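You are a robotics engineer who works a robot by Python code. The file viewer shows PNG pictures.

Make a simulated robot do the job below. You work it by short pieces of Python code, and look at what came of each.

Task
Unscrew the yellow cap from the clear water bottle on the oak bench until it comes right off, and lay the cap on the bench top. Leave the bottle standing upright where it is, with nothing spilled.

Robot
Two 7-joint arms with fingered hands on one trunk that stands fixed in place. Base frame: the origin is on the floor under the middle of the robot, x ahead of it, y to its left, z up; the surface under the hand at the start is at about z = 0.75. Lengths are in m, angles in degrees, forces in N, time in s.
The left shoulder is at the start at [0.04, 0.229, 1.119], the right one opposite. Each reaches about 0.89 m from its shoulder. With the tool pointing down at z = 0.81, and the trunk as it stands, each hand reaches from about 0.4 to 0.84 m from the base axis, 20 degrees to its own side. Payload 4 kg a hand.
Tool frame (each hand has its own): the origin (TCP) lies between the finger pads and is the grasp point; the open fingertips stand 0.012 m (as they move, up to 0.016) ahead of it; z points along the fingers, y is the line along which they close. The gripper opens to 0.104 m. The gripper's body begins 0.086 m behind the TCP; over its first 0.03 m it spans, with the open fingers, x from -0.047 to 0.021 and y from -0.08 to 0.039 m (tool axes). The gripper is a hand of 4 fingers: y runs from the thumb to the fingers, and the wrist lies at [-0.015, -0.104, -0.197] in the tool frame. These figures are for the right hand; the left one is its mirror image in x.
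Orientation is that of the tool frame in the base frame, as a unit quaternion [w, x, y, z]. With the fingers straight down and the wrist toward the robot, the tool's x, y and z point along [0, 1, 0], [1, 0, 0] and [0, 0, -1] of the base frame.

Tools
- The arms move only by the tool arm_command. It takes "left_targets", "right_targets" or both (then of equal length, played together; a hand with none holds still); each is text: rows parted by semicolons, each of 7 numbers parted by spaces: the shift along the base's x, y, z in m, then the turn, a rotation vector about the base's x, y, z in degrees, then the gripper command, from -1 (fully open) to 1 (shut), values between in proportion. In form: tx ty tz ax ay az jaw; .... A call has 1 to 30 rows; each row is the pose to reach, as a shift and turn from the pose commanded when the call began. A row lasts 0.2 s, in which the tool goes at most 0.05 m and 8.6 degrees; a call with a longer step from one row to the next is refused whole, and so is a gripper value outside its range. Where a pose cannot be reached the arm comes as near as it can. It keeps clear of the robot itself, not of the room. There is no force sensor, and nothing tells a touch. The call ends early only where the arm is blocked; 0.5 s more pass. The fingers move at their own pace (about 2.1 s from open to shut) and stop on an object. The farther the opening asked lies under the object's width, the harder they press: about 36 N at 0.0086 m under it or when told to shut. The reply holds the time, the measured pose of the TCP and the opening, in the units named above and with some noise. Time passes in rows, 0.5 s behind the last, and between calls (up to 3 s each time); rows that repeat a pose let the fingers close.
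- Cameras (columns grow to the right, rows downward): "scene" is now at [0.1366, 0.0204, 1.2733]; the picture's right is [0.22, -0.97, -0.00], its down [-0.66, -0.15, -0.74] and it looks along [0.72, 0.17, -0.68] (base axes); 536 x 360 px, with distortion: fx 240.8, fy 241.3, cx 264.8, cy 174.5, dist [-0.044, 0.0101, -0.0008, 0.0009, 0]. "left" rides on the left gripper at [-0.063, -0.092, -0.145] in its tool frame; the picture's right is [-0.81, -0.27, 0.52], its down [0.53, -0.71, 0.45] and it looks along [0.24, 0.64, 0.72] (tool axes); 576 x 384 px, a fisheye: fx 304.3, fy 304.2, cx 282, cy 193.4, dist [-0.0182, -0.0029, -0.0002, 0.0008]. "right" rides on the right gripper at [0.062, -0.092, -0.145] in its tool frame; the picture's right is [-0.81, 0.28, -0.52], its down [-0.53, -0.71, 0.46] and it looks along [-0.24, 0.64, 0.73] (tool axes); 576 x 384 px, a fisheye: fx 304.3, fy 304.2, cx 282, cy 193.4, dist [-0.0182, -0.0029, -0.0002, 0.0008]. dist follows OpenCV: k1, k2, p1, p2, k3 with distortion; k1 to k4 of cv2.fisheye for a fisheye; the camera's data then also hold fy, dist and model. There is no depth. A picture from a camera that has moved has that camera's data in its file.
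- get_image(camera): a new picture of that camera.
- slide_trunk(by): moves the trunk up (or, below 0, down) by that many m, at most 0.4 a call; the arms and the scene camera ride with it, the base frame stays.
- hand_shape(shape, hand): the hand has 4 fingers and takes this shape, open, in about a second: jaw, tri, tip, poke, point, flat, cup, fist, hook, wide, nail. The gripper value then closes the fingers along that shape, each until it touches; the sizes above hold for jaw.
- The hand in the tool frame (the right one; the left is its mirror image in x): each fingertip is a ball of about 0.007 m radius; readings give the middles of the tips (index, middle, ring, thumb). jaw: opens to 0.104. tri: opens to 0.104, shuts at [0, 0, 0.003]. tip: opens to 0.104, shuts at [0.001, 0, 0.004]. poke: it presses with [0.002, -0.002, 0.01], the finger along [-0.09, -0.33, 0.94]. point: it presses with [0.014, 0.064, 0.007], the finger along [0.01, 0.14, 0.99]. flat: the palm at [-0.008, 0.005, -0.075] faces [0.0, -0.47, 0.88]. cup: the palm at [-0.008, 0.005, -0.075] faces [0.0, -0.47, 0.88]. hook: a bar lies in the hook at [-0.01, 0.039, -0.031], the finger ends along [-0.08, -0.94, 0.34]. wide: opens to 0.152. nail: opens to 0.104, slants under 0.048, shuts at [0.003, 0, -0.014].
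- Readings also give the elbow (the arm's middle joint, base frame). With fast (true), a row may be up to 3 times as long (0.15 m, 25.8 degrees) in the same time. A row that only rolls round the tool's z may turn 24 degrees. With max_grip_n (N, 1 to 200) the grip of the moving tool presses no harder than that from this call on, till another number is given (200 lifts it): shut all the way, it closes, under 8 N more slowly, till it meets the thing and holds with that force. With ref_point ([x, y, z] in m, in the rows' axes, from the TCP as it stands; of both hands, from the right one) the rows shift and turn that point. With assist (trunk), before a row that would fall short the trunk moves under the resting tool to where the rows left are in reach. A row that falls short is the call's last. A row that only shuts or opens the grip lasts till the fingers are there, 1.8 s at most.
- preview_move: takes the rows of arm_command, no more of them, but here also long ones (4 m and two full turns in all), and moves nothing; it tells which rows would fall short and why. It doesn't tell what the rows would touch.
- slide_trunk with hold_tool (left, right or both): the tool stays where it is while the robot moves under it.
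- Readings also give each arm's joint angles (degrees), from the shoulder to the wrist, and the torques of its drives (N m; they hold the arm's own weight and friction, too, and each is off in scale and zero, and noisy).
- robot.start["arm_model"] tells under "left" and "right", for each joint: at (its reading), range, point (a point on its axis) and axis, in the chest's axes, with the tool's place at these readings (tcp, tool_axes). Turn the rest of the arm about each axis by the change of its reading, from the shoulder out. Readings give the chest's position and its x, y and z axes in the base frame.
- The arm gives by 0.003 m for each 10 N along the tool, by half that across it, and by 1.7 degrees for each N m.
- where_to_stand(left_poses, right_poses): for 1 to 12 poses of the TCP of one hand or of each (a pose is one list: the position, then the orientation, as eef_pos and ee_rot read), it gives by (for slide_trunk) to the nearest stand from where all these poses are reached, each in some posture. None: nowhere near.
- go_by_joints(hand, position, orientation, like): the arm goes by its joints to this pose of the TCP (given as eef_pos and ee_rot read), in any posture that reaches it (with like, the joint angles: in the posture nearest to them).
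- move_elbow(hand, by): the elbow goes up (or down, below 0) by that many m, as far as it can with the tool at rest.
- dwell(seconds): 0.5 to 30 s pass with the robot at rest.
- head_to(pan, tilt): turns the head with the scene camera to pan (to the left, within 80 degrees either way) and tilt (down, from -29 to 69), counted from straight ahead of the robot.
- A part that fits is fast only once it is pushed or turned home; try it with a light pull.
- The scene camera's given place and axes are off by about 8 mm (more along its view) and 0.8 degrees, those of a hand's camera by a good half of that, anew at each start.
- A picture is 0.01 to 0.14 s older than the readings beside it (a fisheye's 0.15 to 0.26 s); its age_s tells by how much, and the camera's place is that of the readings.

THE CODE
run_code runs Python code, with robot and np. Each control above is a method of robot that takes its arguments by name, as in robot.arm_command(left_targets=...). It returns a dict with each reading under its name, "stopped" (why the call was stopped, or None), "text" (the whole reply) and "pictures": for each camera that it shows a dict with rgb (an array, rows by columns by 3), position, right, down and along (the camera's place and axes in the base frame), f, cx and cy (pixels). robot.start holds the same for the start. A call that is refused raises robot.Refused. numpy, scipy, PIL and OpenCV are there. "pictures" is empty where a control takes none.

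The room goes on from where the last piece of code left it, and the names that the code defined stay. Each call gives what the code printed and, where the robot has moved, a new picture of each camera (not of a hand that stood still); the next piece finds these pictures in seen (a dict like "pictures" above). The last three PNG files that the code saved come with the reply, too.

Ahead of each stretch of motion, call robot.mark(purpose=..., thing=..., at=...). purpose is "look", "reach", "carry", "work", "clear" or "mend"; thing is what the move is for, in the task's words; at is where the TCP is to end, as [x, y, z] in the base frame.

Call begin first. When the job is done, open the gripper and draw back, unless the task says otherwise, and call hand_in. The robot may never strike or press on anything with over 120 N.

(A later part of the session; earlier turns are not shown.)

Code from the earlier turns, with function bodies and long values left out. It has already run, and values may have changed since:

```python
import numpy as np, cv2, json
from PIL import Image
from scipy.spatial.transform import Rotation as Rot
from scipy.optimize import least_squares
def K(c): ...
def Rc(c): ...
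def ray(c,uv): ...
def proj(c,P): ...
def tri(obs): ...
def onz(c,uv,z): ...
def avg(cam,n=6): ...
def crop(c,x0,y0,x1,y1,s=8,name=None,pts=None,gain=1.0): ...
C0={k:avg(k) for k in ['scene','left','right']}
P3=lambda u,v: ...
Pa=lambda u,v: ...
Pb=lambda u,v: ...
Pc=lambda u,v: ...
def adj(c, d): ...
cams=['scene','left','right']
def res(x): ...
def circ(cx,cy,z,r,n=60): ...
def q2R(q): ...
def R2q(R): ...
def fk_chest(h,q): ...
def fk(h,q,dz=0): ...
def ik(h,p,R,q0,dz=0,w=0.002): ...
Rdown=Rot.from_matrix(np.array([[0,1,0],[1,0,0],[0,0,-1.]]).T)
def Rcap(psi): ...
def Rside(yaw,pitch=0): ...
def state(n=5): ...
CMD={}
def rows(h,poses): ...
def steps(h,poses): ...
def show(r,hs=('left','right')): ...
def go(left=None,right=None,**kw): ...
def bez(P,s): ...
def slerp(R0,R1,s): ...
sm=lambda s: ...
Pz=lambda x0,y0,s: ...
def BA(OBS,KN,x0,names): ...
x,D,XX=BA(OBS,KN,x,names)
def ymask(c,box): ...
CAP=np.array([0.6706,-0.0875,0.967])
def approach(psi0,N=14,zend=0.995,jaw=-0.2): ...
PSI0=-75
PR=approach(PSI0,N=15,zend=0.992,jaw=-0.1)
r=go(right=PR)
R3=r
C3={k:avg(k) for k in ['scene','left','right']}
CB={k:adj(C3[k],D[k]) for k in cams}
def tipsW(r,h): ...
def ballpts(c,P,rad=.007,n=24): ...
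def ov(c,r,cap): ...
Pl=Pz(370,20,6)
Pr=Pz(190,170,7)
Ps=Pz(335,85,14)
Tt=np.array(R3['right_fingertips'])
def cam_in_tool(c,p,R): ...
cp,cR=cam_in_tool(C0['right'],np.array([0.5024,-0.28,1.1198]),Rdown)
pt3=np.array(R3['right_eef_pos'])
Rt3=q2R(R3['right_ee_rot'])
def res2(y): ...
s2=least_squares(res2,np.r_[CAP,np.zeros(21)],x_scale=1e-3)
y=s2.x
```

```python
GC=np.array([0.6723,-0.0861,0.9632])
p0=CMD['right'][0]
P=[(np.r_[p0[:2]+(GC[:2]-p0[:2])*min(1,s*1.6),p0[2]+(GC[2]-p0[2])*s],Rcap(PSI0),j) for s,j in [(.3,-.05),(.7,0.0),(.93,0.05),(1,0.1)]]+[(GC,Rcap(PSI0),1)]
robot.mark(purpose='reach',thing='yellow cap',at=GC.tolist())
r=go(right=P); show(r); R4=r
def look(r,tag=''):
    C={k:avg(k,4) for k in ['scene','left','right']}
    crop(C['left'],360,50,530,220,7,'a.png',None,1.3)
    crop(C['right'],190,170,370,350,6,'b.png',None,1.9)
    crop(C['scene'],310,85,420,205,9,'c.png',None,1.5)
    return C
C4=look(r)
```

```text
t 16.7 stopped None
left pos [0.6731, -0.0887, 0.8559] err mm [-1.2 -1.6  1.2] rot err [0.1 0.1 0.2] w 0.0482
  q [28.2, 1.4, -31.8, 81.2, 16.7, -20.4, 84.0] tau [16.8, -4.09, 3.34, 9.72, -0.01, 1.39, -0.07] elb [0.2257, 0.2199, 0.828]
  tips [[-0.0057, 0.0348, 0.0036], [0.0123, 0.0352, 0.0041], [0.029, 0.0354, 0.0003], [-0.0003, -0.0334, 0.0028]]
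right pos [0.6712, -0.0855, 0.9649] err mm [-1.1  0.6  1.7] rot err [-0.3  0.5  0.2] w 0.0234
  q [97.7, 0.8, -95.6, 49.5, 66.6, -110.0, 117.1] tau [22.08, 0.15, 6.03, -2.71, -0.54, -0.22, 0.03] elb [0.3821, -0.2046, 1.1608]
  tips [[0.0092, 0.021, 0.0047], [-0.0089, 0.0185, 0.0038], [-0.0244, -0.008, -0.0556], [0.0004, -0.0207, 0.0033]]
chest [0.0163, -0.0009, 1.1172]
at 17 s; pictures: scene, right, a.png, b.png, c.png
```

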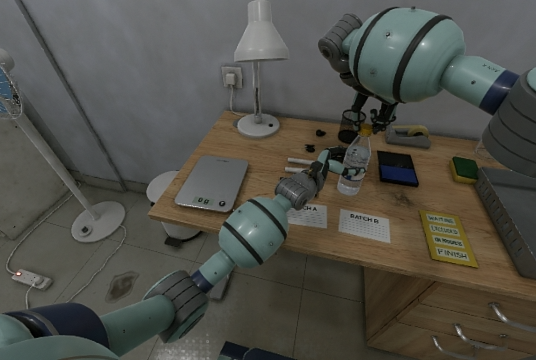

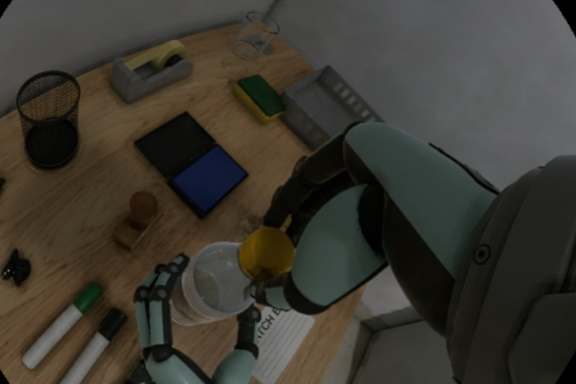

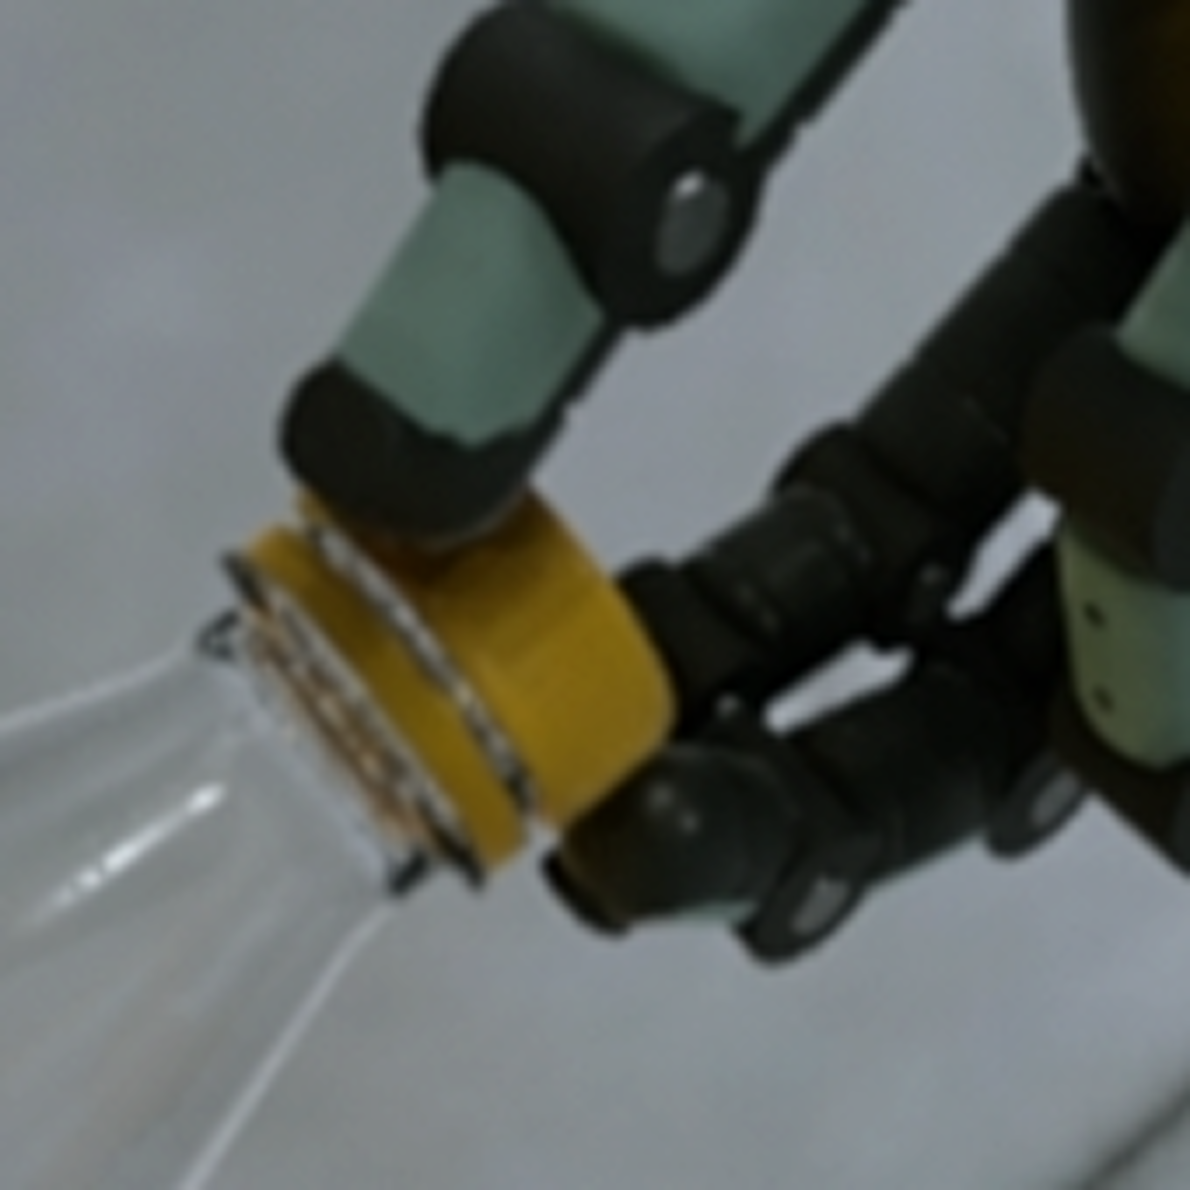

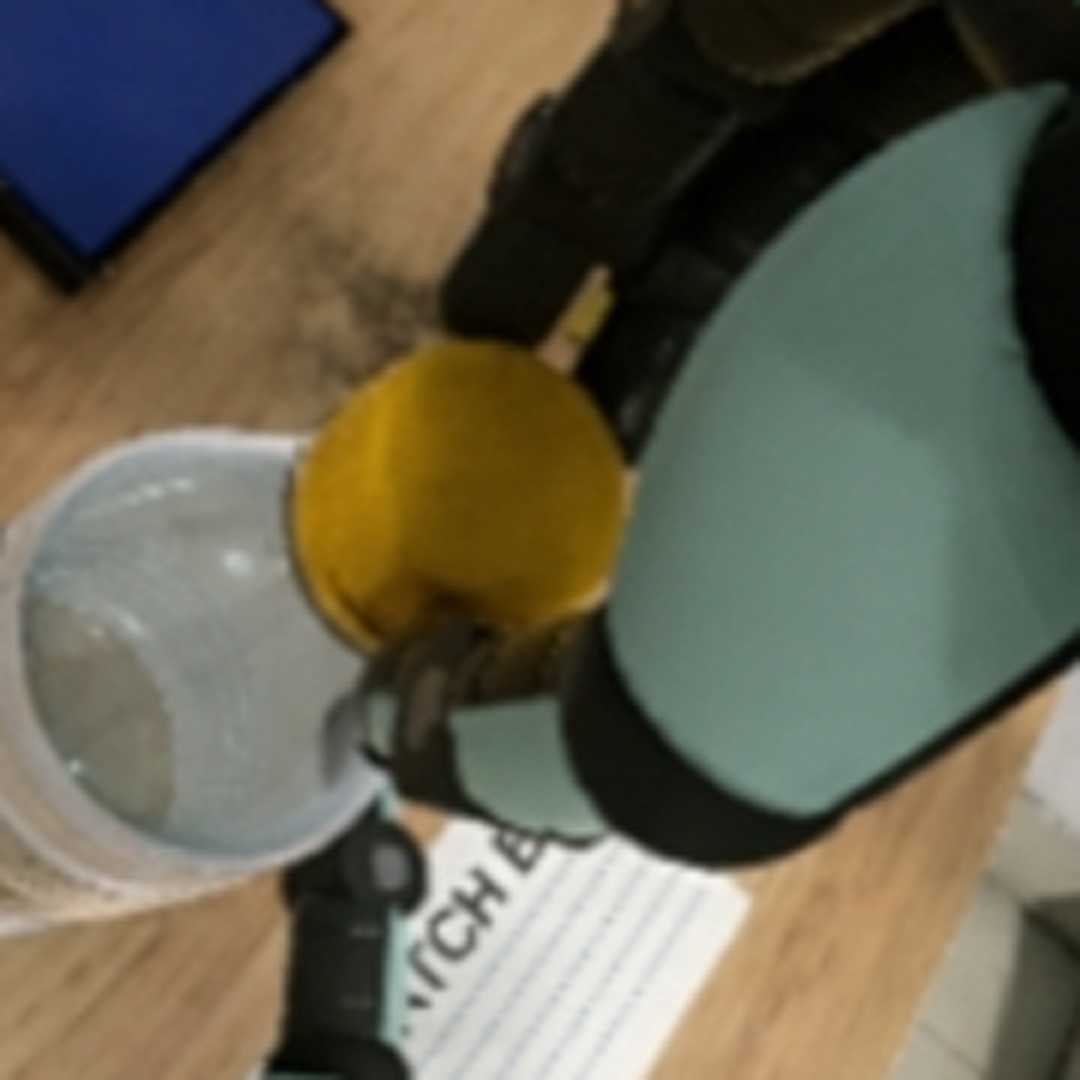

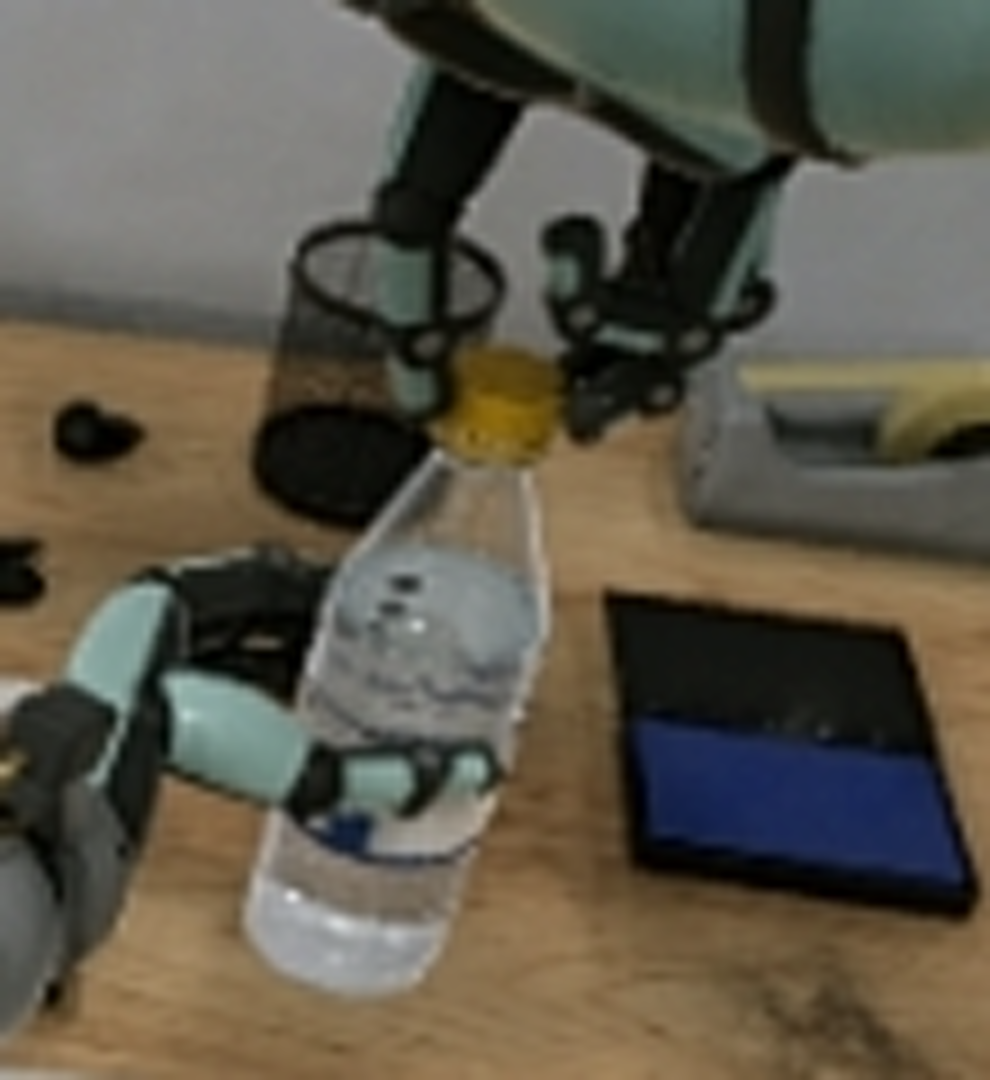

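```python
piv_t=np.array([0.001,0.0005,0]); AX=GC+Rcap(PSI0).apply(piv_t); PITCH=0.003
def twist(a0,a1,z0,n,jaw=1,rise=None):
    rise=PITCH*(a1-a0)/360 if rise is None else rise
    return [(np.r_[AX[:2],z0+rise*i/n]-Rcap(a0+(a1-a0)*i/n).apply(piv_t),Rcap(a0+(a1-a0)*i/n),jaw) for i in range(1,n+1)]
robot.mark(purpose='work',thing='yellow cap',at=GC.tolist())
r=go(right=twist(-75,-50,GC[2],4)); show(r); R5=r
C5=look(r)
a=crop(C4['left'],230,90,480,330,3,None,None,1.3); b=crop(C5['left'],230,90,480,330,3,None,None,1.3); Image.fromarray(np.hstack([a,b])).save('c.png')
```

```text
t 18.0 stopped None
left pos [0.6736, -0.0876, 0.8568] err mm [-0.7 -0.5  2.1] rot err [-0.   0.3  0.3] w 0.0473
  q [28.0, 1.1, -31.4, 81.2, 16.3, -20.8, 84.1] tau [15.46, -4.45, 2.61, 9.99, -0.04, 1.29, -0.21] elb [0.2249, 0.2201, 0.8254]
  tips [[-0.0047, 0.0352, 0.0036], [0.0123, 0.0352, 0.0041], [0.029, 0.0354, 0.0003], [-0.0015, -0.033, 0.0034]]
right pos [0.6698, -0.0866, 0.9638] err mm [-2.5 -0.   0.4] rot err [-0.5  0.2 -0.4] w 0.0182
  q [99.4, 10.7, -96.6, 68.5, 64.0, -99.5, 104.7] tau [22.29, -0.39, 8.27, -3.13, -0.87, 0.18, -0.1] elb [0.382, -0.2642, 1.1696]
  tips [[0.0076, 0.0203, 0.0036], [-0.0073, 0.0135, 0.0027], [-0.0249, -0.0045, -0.0649], [0.0078, -0.018, 0.0029]]
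chest [0.0163, -0.0009, 1.1173]
at 18 s; pictures: scene, right, a.png, b.png, c.png
```

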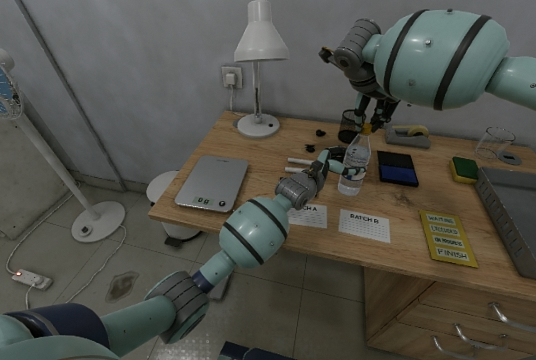

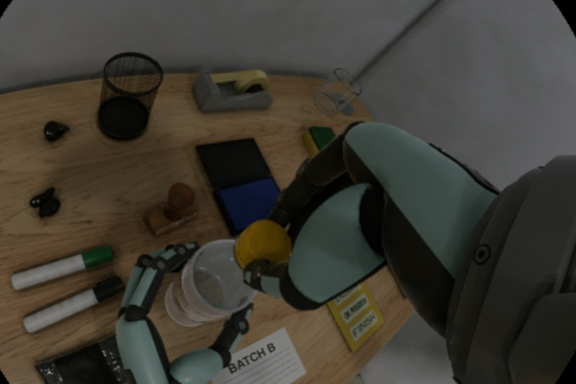

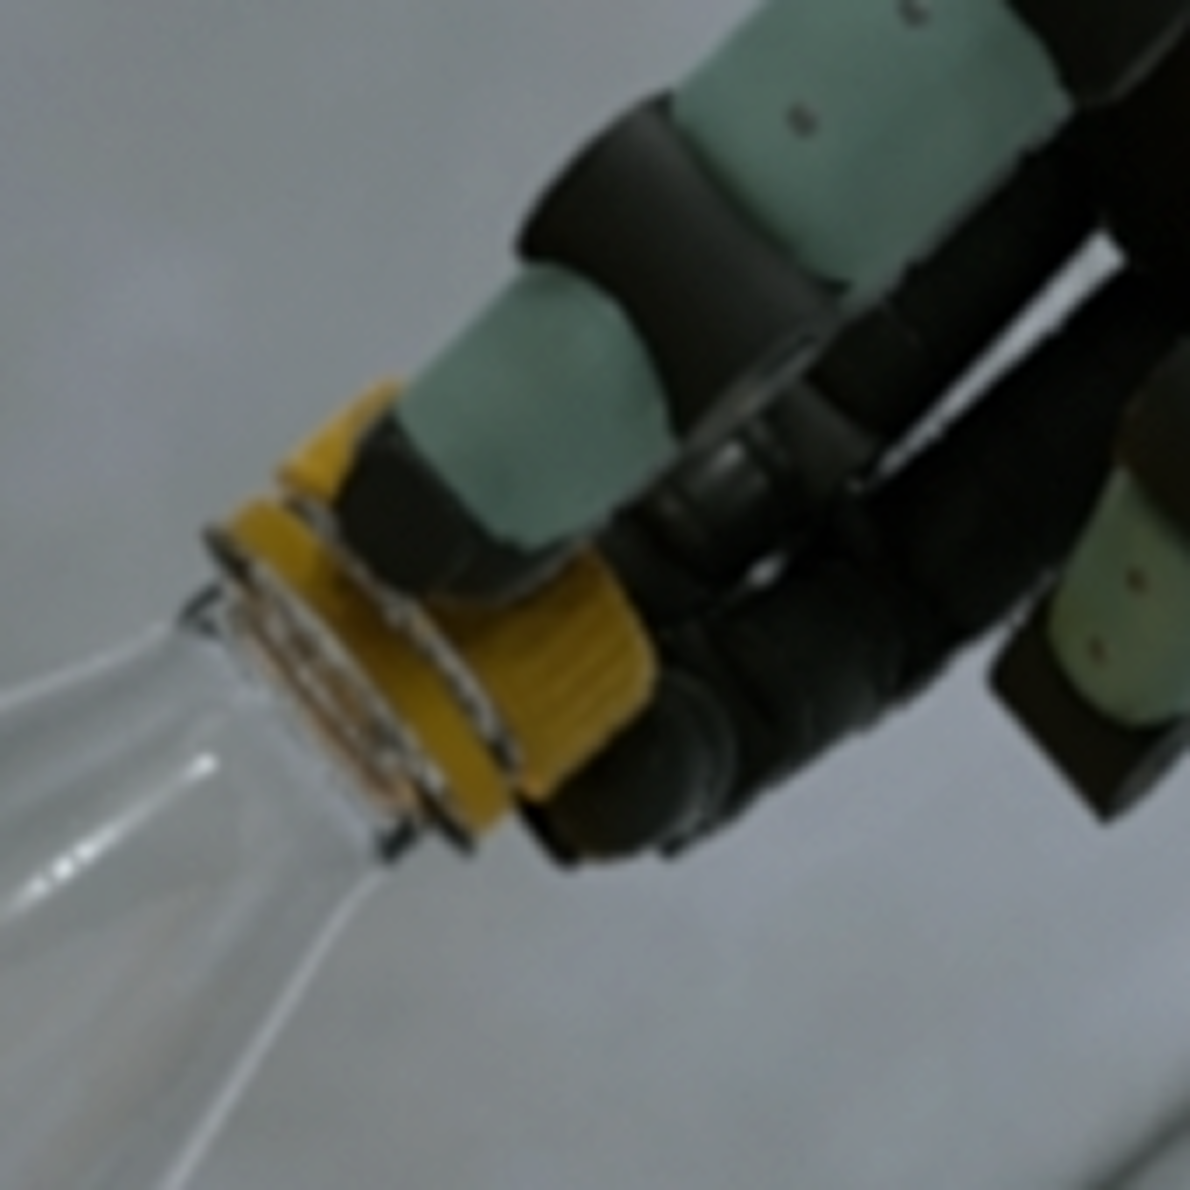

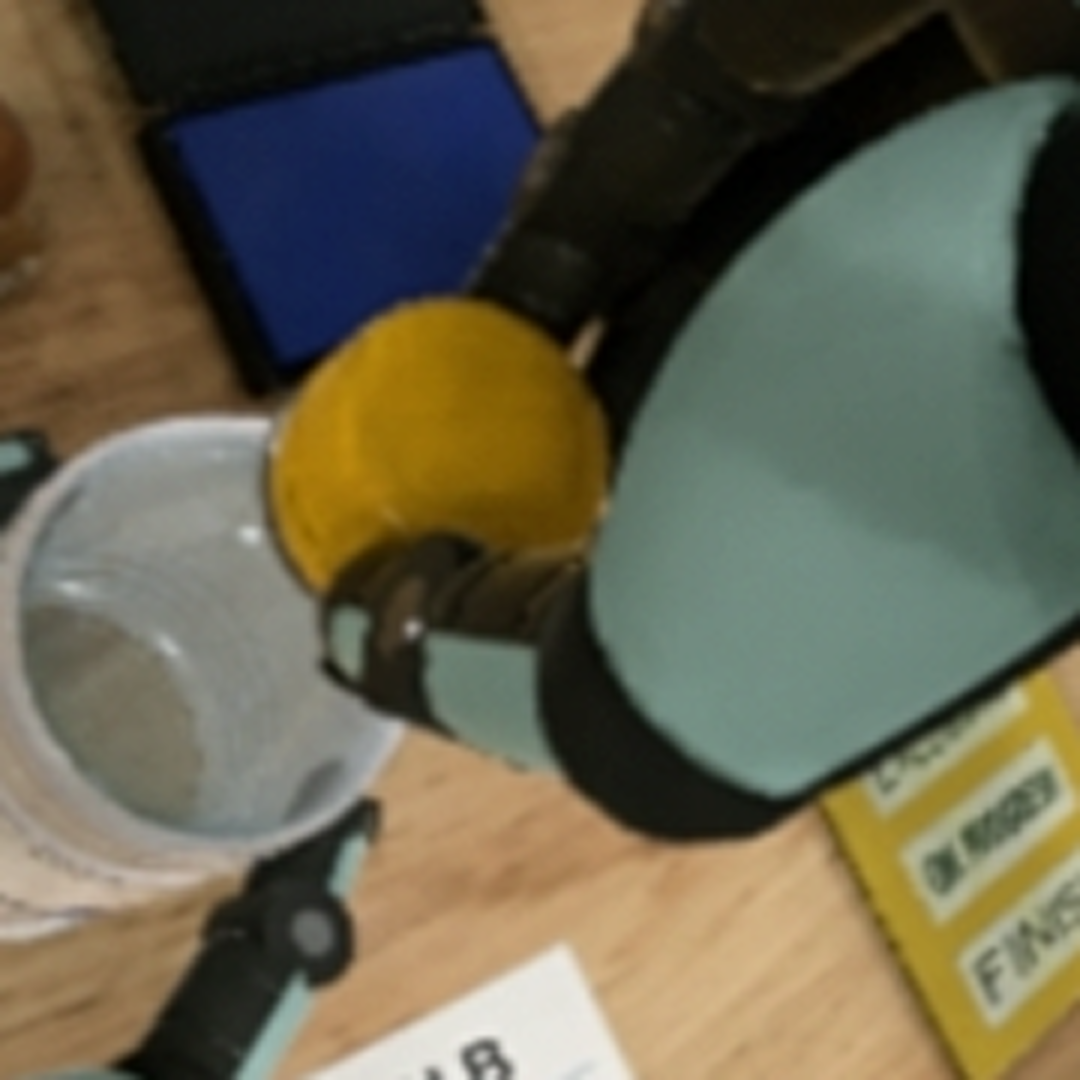

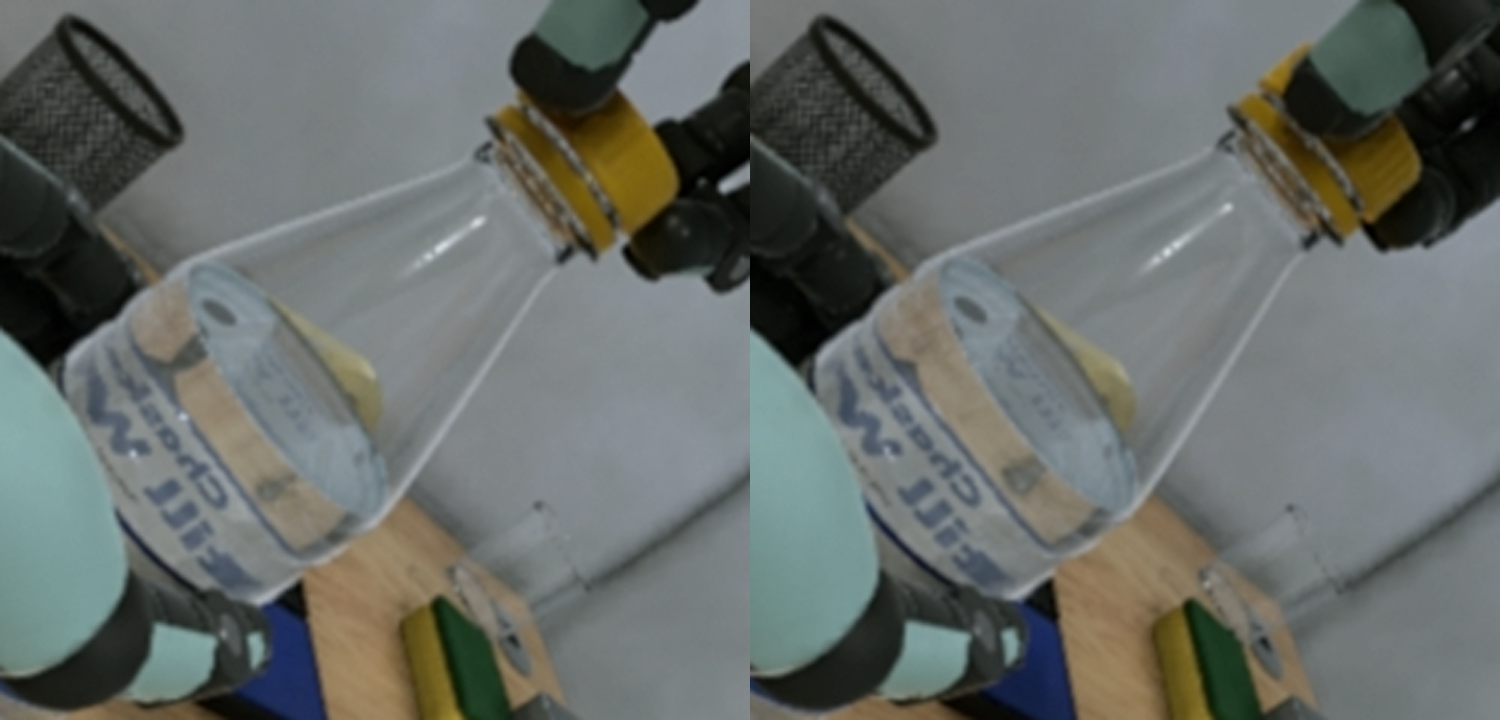

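```python
C5b={k:avg(k,12) for k in ['left','right']}
def enh(c,box,s,g=2.0):
    im=crop(c,*box,s).astype(float); bl=cv2.GaussianBlur(im,(0,0),s*2.0)
    return np.clip((im+1.5*(im-bl))*g,0,255).astype(np.uint8)
Image.fromarray(np.hstack([enh(C3['left'],(385,100,465,185),9,1.6),enh(C4['left'],(385,100,465,185),9,1.6)])).save('a.png')
Image.fromarray(np.hstack([enh(C4['left'],(385,100,465,185),9,1.6),enh(C5b['left'],(382,96,462,181),9,1.6)])).save('b.png')
Image.fromarray(np.hstack([enh(C4['right'],(228,215,308,295),9,2.2),enh(C5b['right'],(224,208,304,288),9,2.2)])).save('c.png')
```

```text
at 18 s; pictures: a.png, b.png, c.png
```

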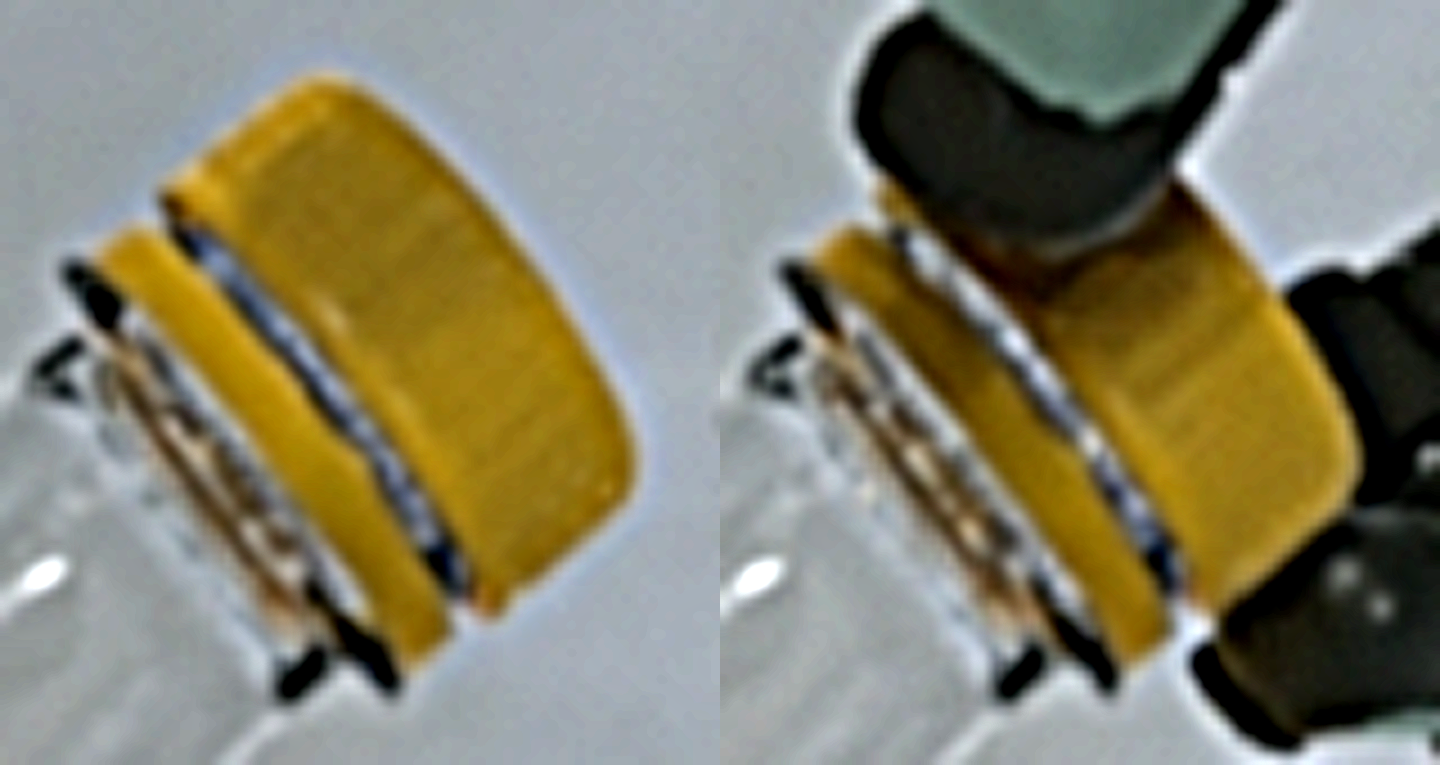

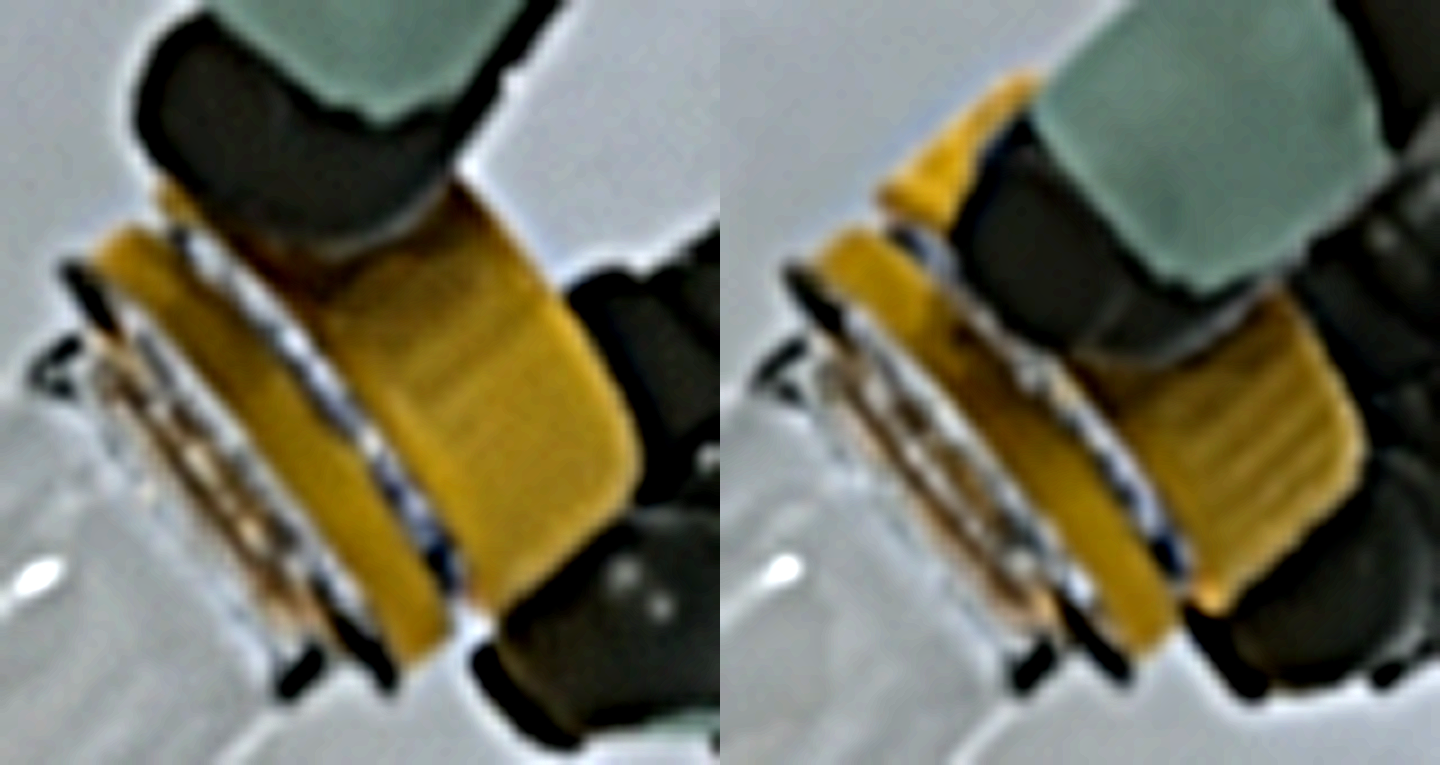

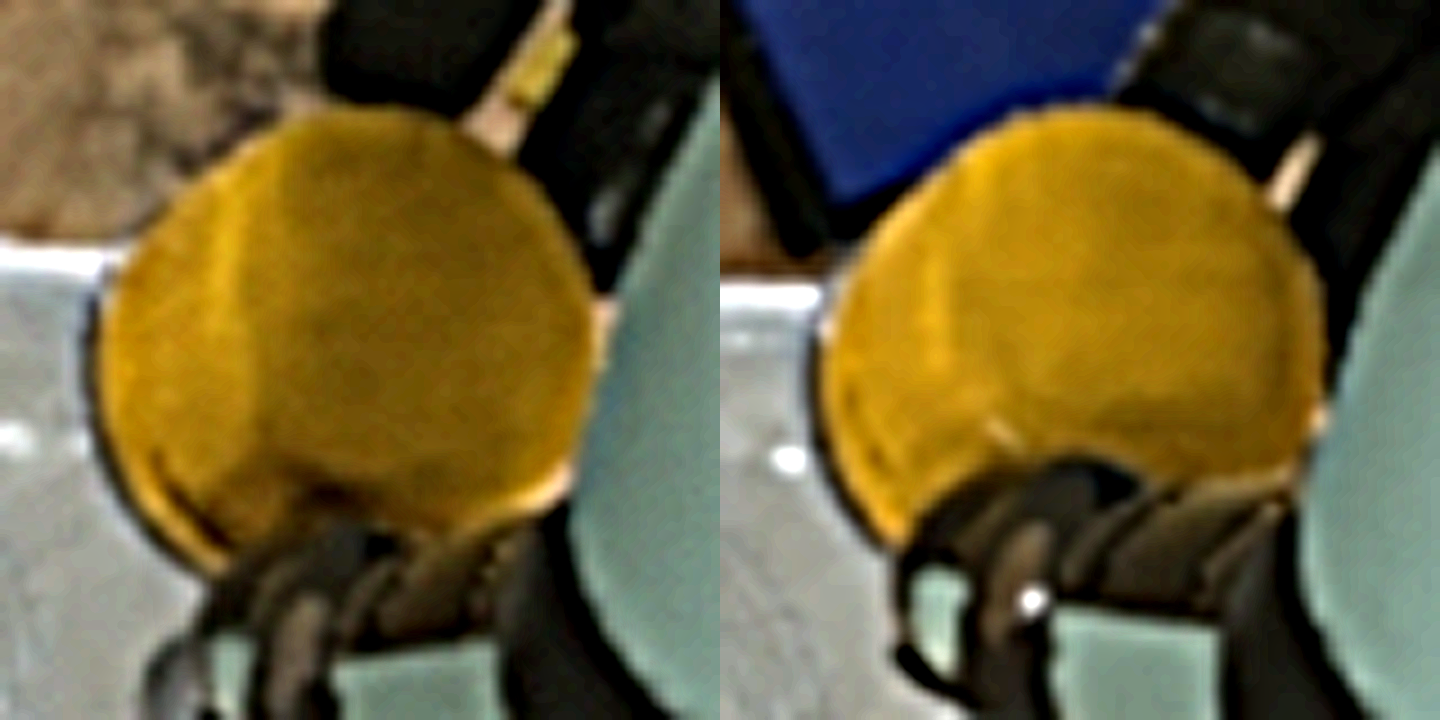

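```python
def twist2(a0,a1,z0,n,pv0,pv1,jaw=1,rise=None):
    rise=PITCH*(a1-a0)/360 if rise is None else rise; out=[]
    for i in range(1,n+1):
        s=i/n; R=Rcap(a0+(a1-a0)*s); pv=np.array(pv0)+(np.array(pv1)-pv0)*s
        out.append((np.r_[AX[:2],z0+rise*s]-R.apply(pv),R,jaw))
    return out
pv1=np.array([0.0035,0.0015,0])
r=go(right=twist2(-50,-20,CMD['right'][0][2],4,piv_t,pv1)); show(r); R6=r
C6=look(r)
a=crop(C5['left'],230,90,480,330,3,None,None,1.3); b=crop(C6['left'],230,90,480,330,3,None,None,1.3); Image.fromarray(np.hstack([a,b])).save('c.png')
```

```text
t 19.3 stopped None
left pos [0.6719, -0.086, 0.8585] err mm [-2.4  1.1  3.8] rot err [-0.1  0.   0.3] w 0.0468
  q [28.0, 1.4, -31.5, 81.6, 16.6, -20.5, 84.1] tau [14.61, -3.83, 1.09, 6.9, -0.07, 0.51, -0.29] elb [0.2258, 0.2219, 0.8249]
  tips [[-0.0061, 0.0338, 0.0034], [0.0114, 0.0349, 0.0044], [0.029, 0.0354, 0.0003], [0.0016, -0.0334, 0.0031]]
right pos [0.6683, -0.0902, 0.9668] err mm [-2.5 -1.1  3.1] rot err [-0.6  0.   0.2] w 0.0086
  q [99.9, 21.3, -96.1, 82.2, 61.8, -83.3, 82.8] tau [20.63, -1.52, 9.32, -1.37, 0.16, 0.65, -0.02] elb [0.3678, -0.3263, 1.174]
  tips [[0.0092, 0.0076, 0.0017], [-0.0064, 0.0074, 0.0013], [-0.0243, -0.0053, -0.0631], [0.0011, 0.0022, -0.0028]]
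chest [0.0158, 0.0005, 1.1172]
at 19 s; pictures: scene, right, a.png, b.png, c.png
```

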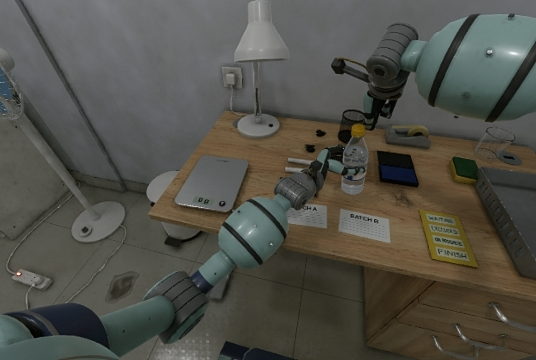

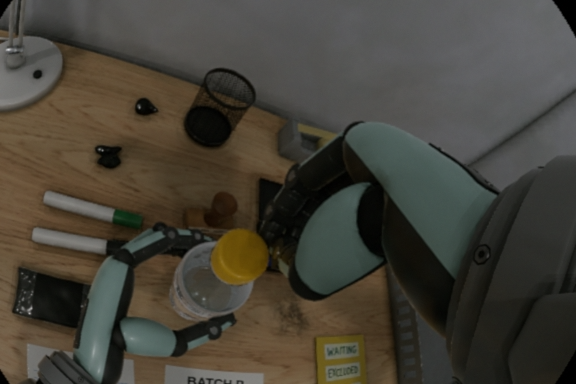

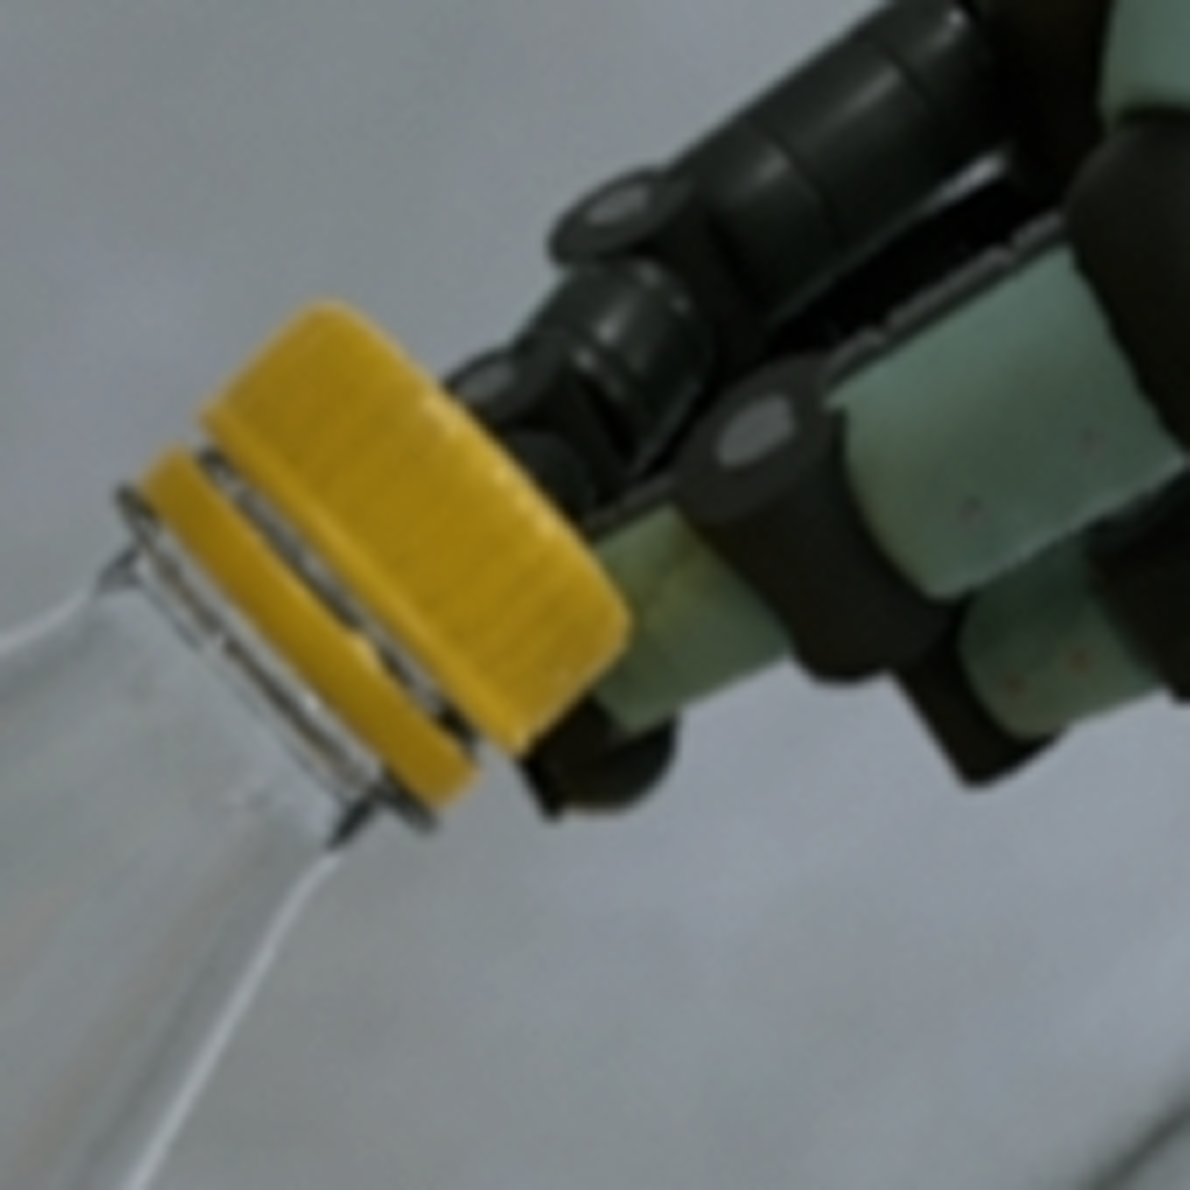

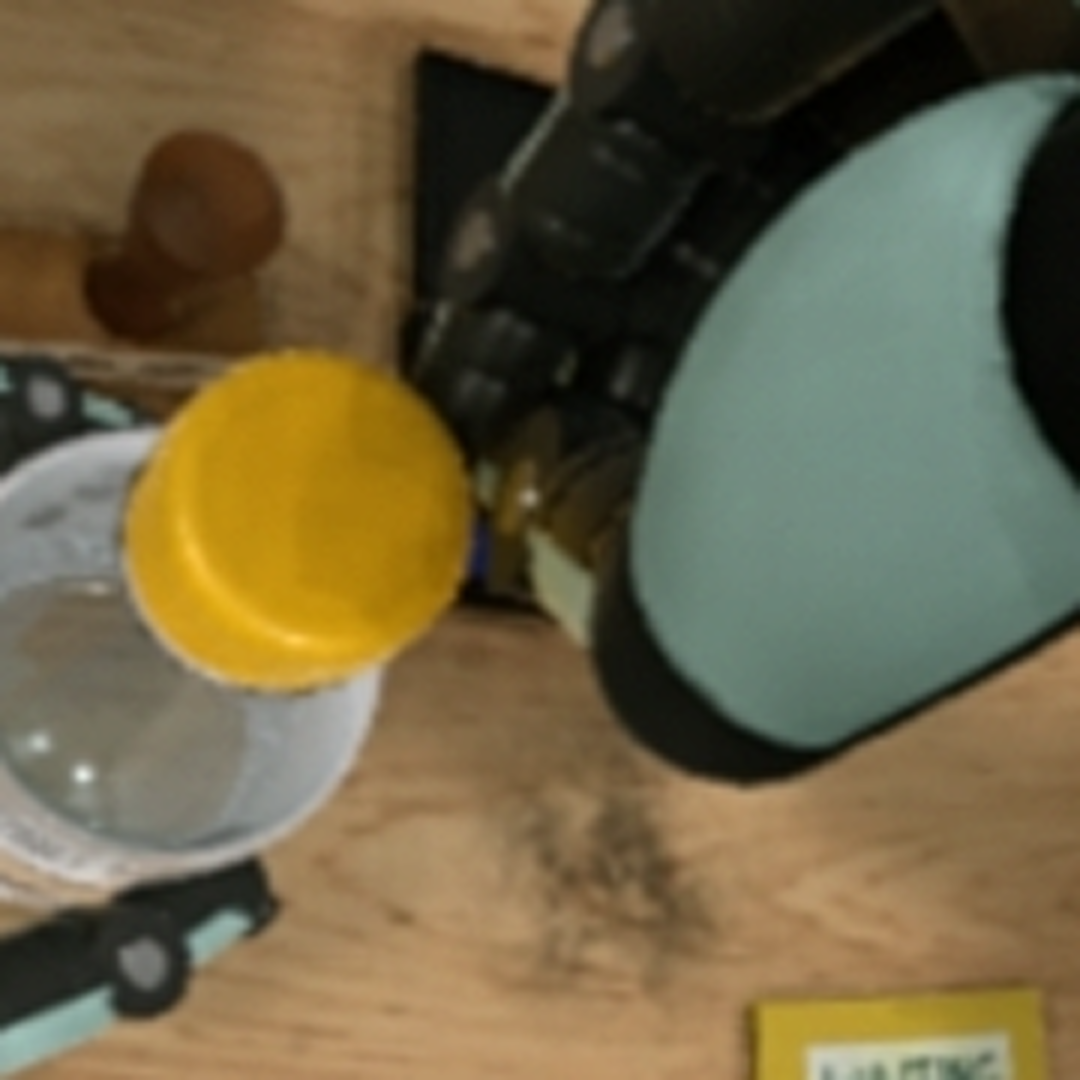

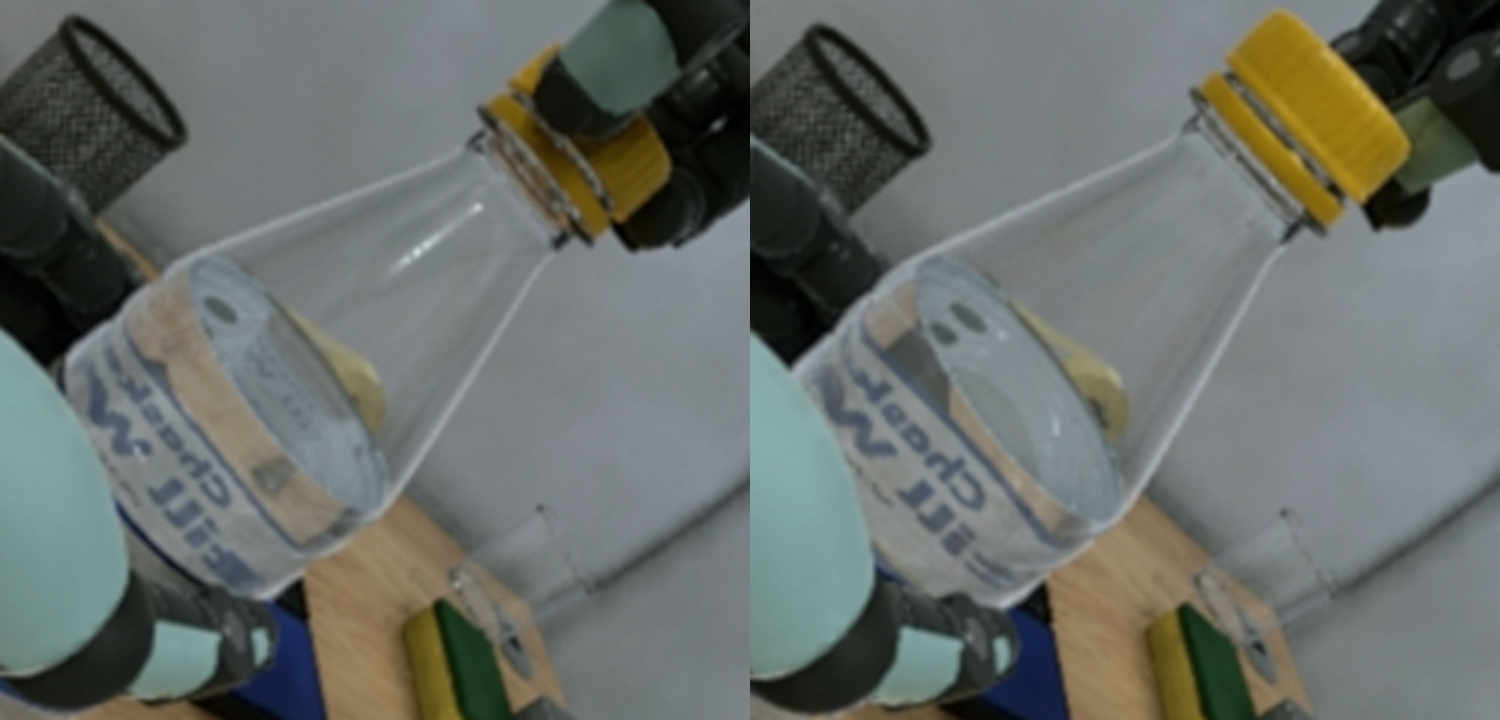

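```python
print(R6['stopped'])
CB={k:adj(C6[k],D[k]) for k in cams}
o=[(CB[k],ymask(C6[k],bb)[0]) for k,bb in dict(scene=(345,115,372,142),left=(375,88,455,170),right=(205,225,270,290)).items()]
print([u for _,u in o],tri(o))
capc=tri(o)[0]
def bottle_pts(capc,base):
    ax=(capc-base)/np.linalg.norm(capc-base); a=np.cross(ax,[1,0,0]); a/=np.linalg.norm(a); b=np.cross(ax,a); t=np.linspace(0,2*np.pi,50,endpoint=False)
    ring=lambda d,rad: capc+ax*d+rad*(np.outer(np.cos(t),a)+np.outer(np.sin(t),b))
    return np.vstack([ring(.007,.015),ring(-.004,.015),ring(-.076,.032),ring(-.198,.031)]),ax
grip=np.array([0.6719,-0.0860,0.857])
pts,ax=bottle_pts(capc,grip); print('axis',ax,np.degrees(np.arccos(ax[2])),'base',capc-ax*.206)
crop(CB['left'],130,70,480,370,4,'a.png',proj(CB['left'],pts),1.2)
crop(CB['right'],40,180,330,384,5,'b.png',proj(CB['right'],pts),1.7)
crop(CB['scene'],300,105,400,210,10,'c.png',proj(CB['scene'],pts),1.4);
```

```text
None
[array([357.997 , 129.9105]), array([416.1777, 127.3511]), array([240.2939, 255.6812])] (array([ 0.6618, -0.0684,  0.9599]), [0.0012, 0.0002, 0.0014])
axis [-0.0965  0.1677  0.9811] 11.157536080186713 base [ 0.6817 -0.103   0.7578]
at 19 s; pictures: a.png, b.png, c.png
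```

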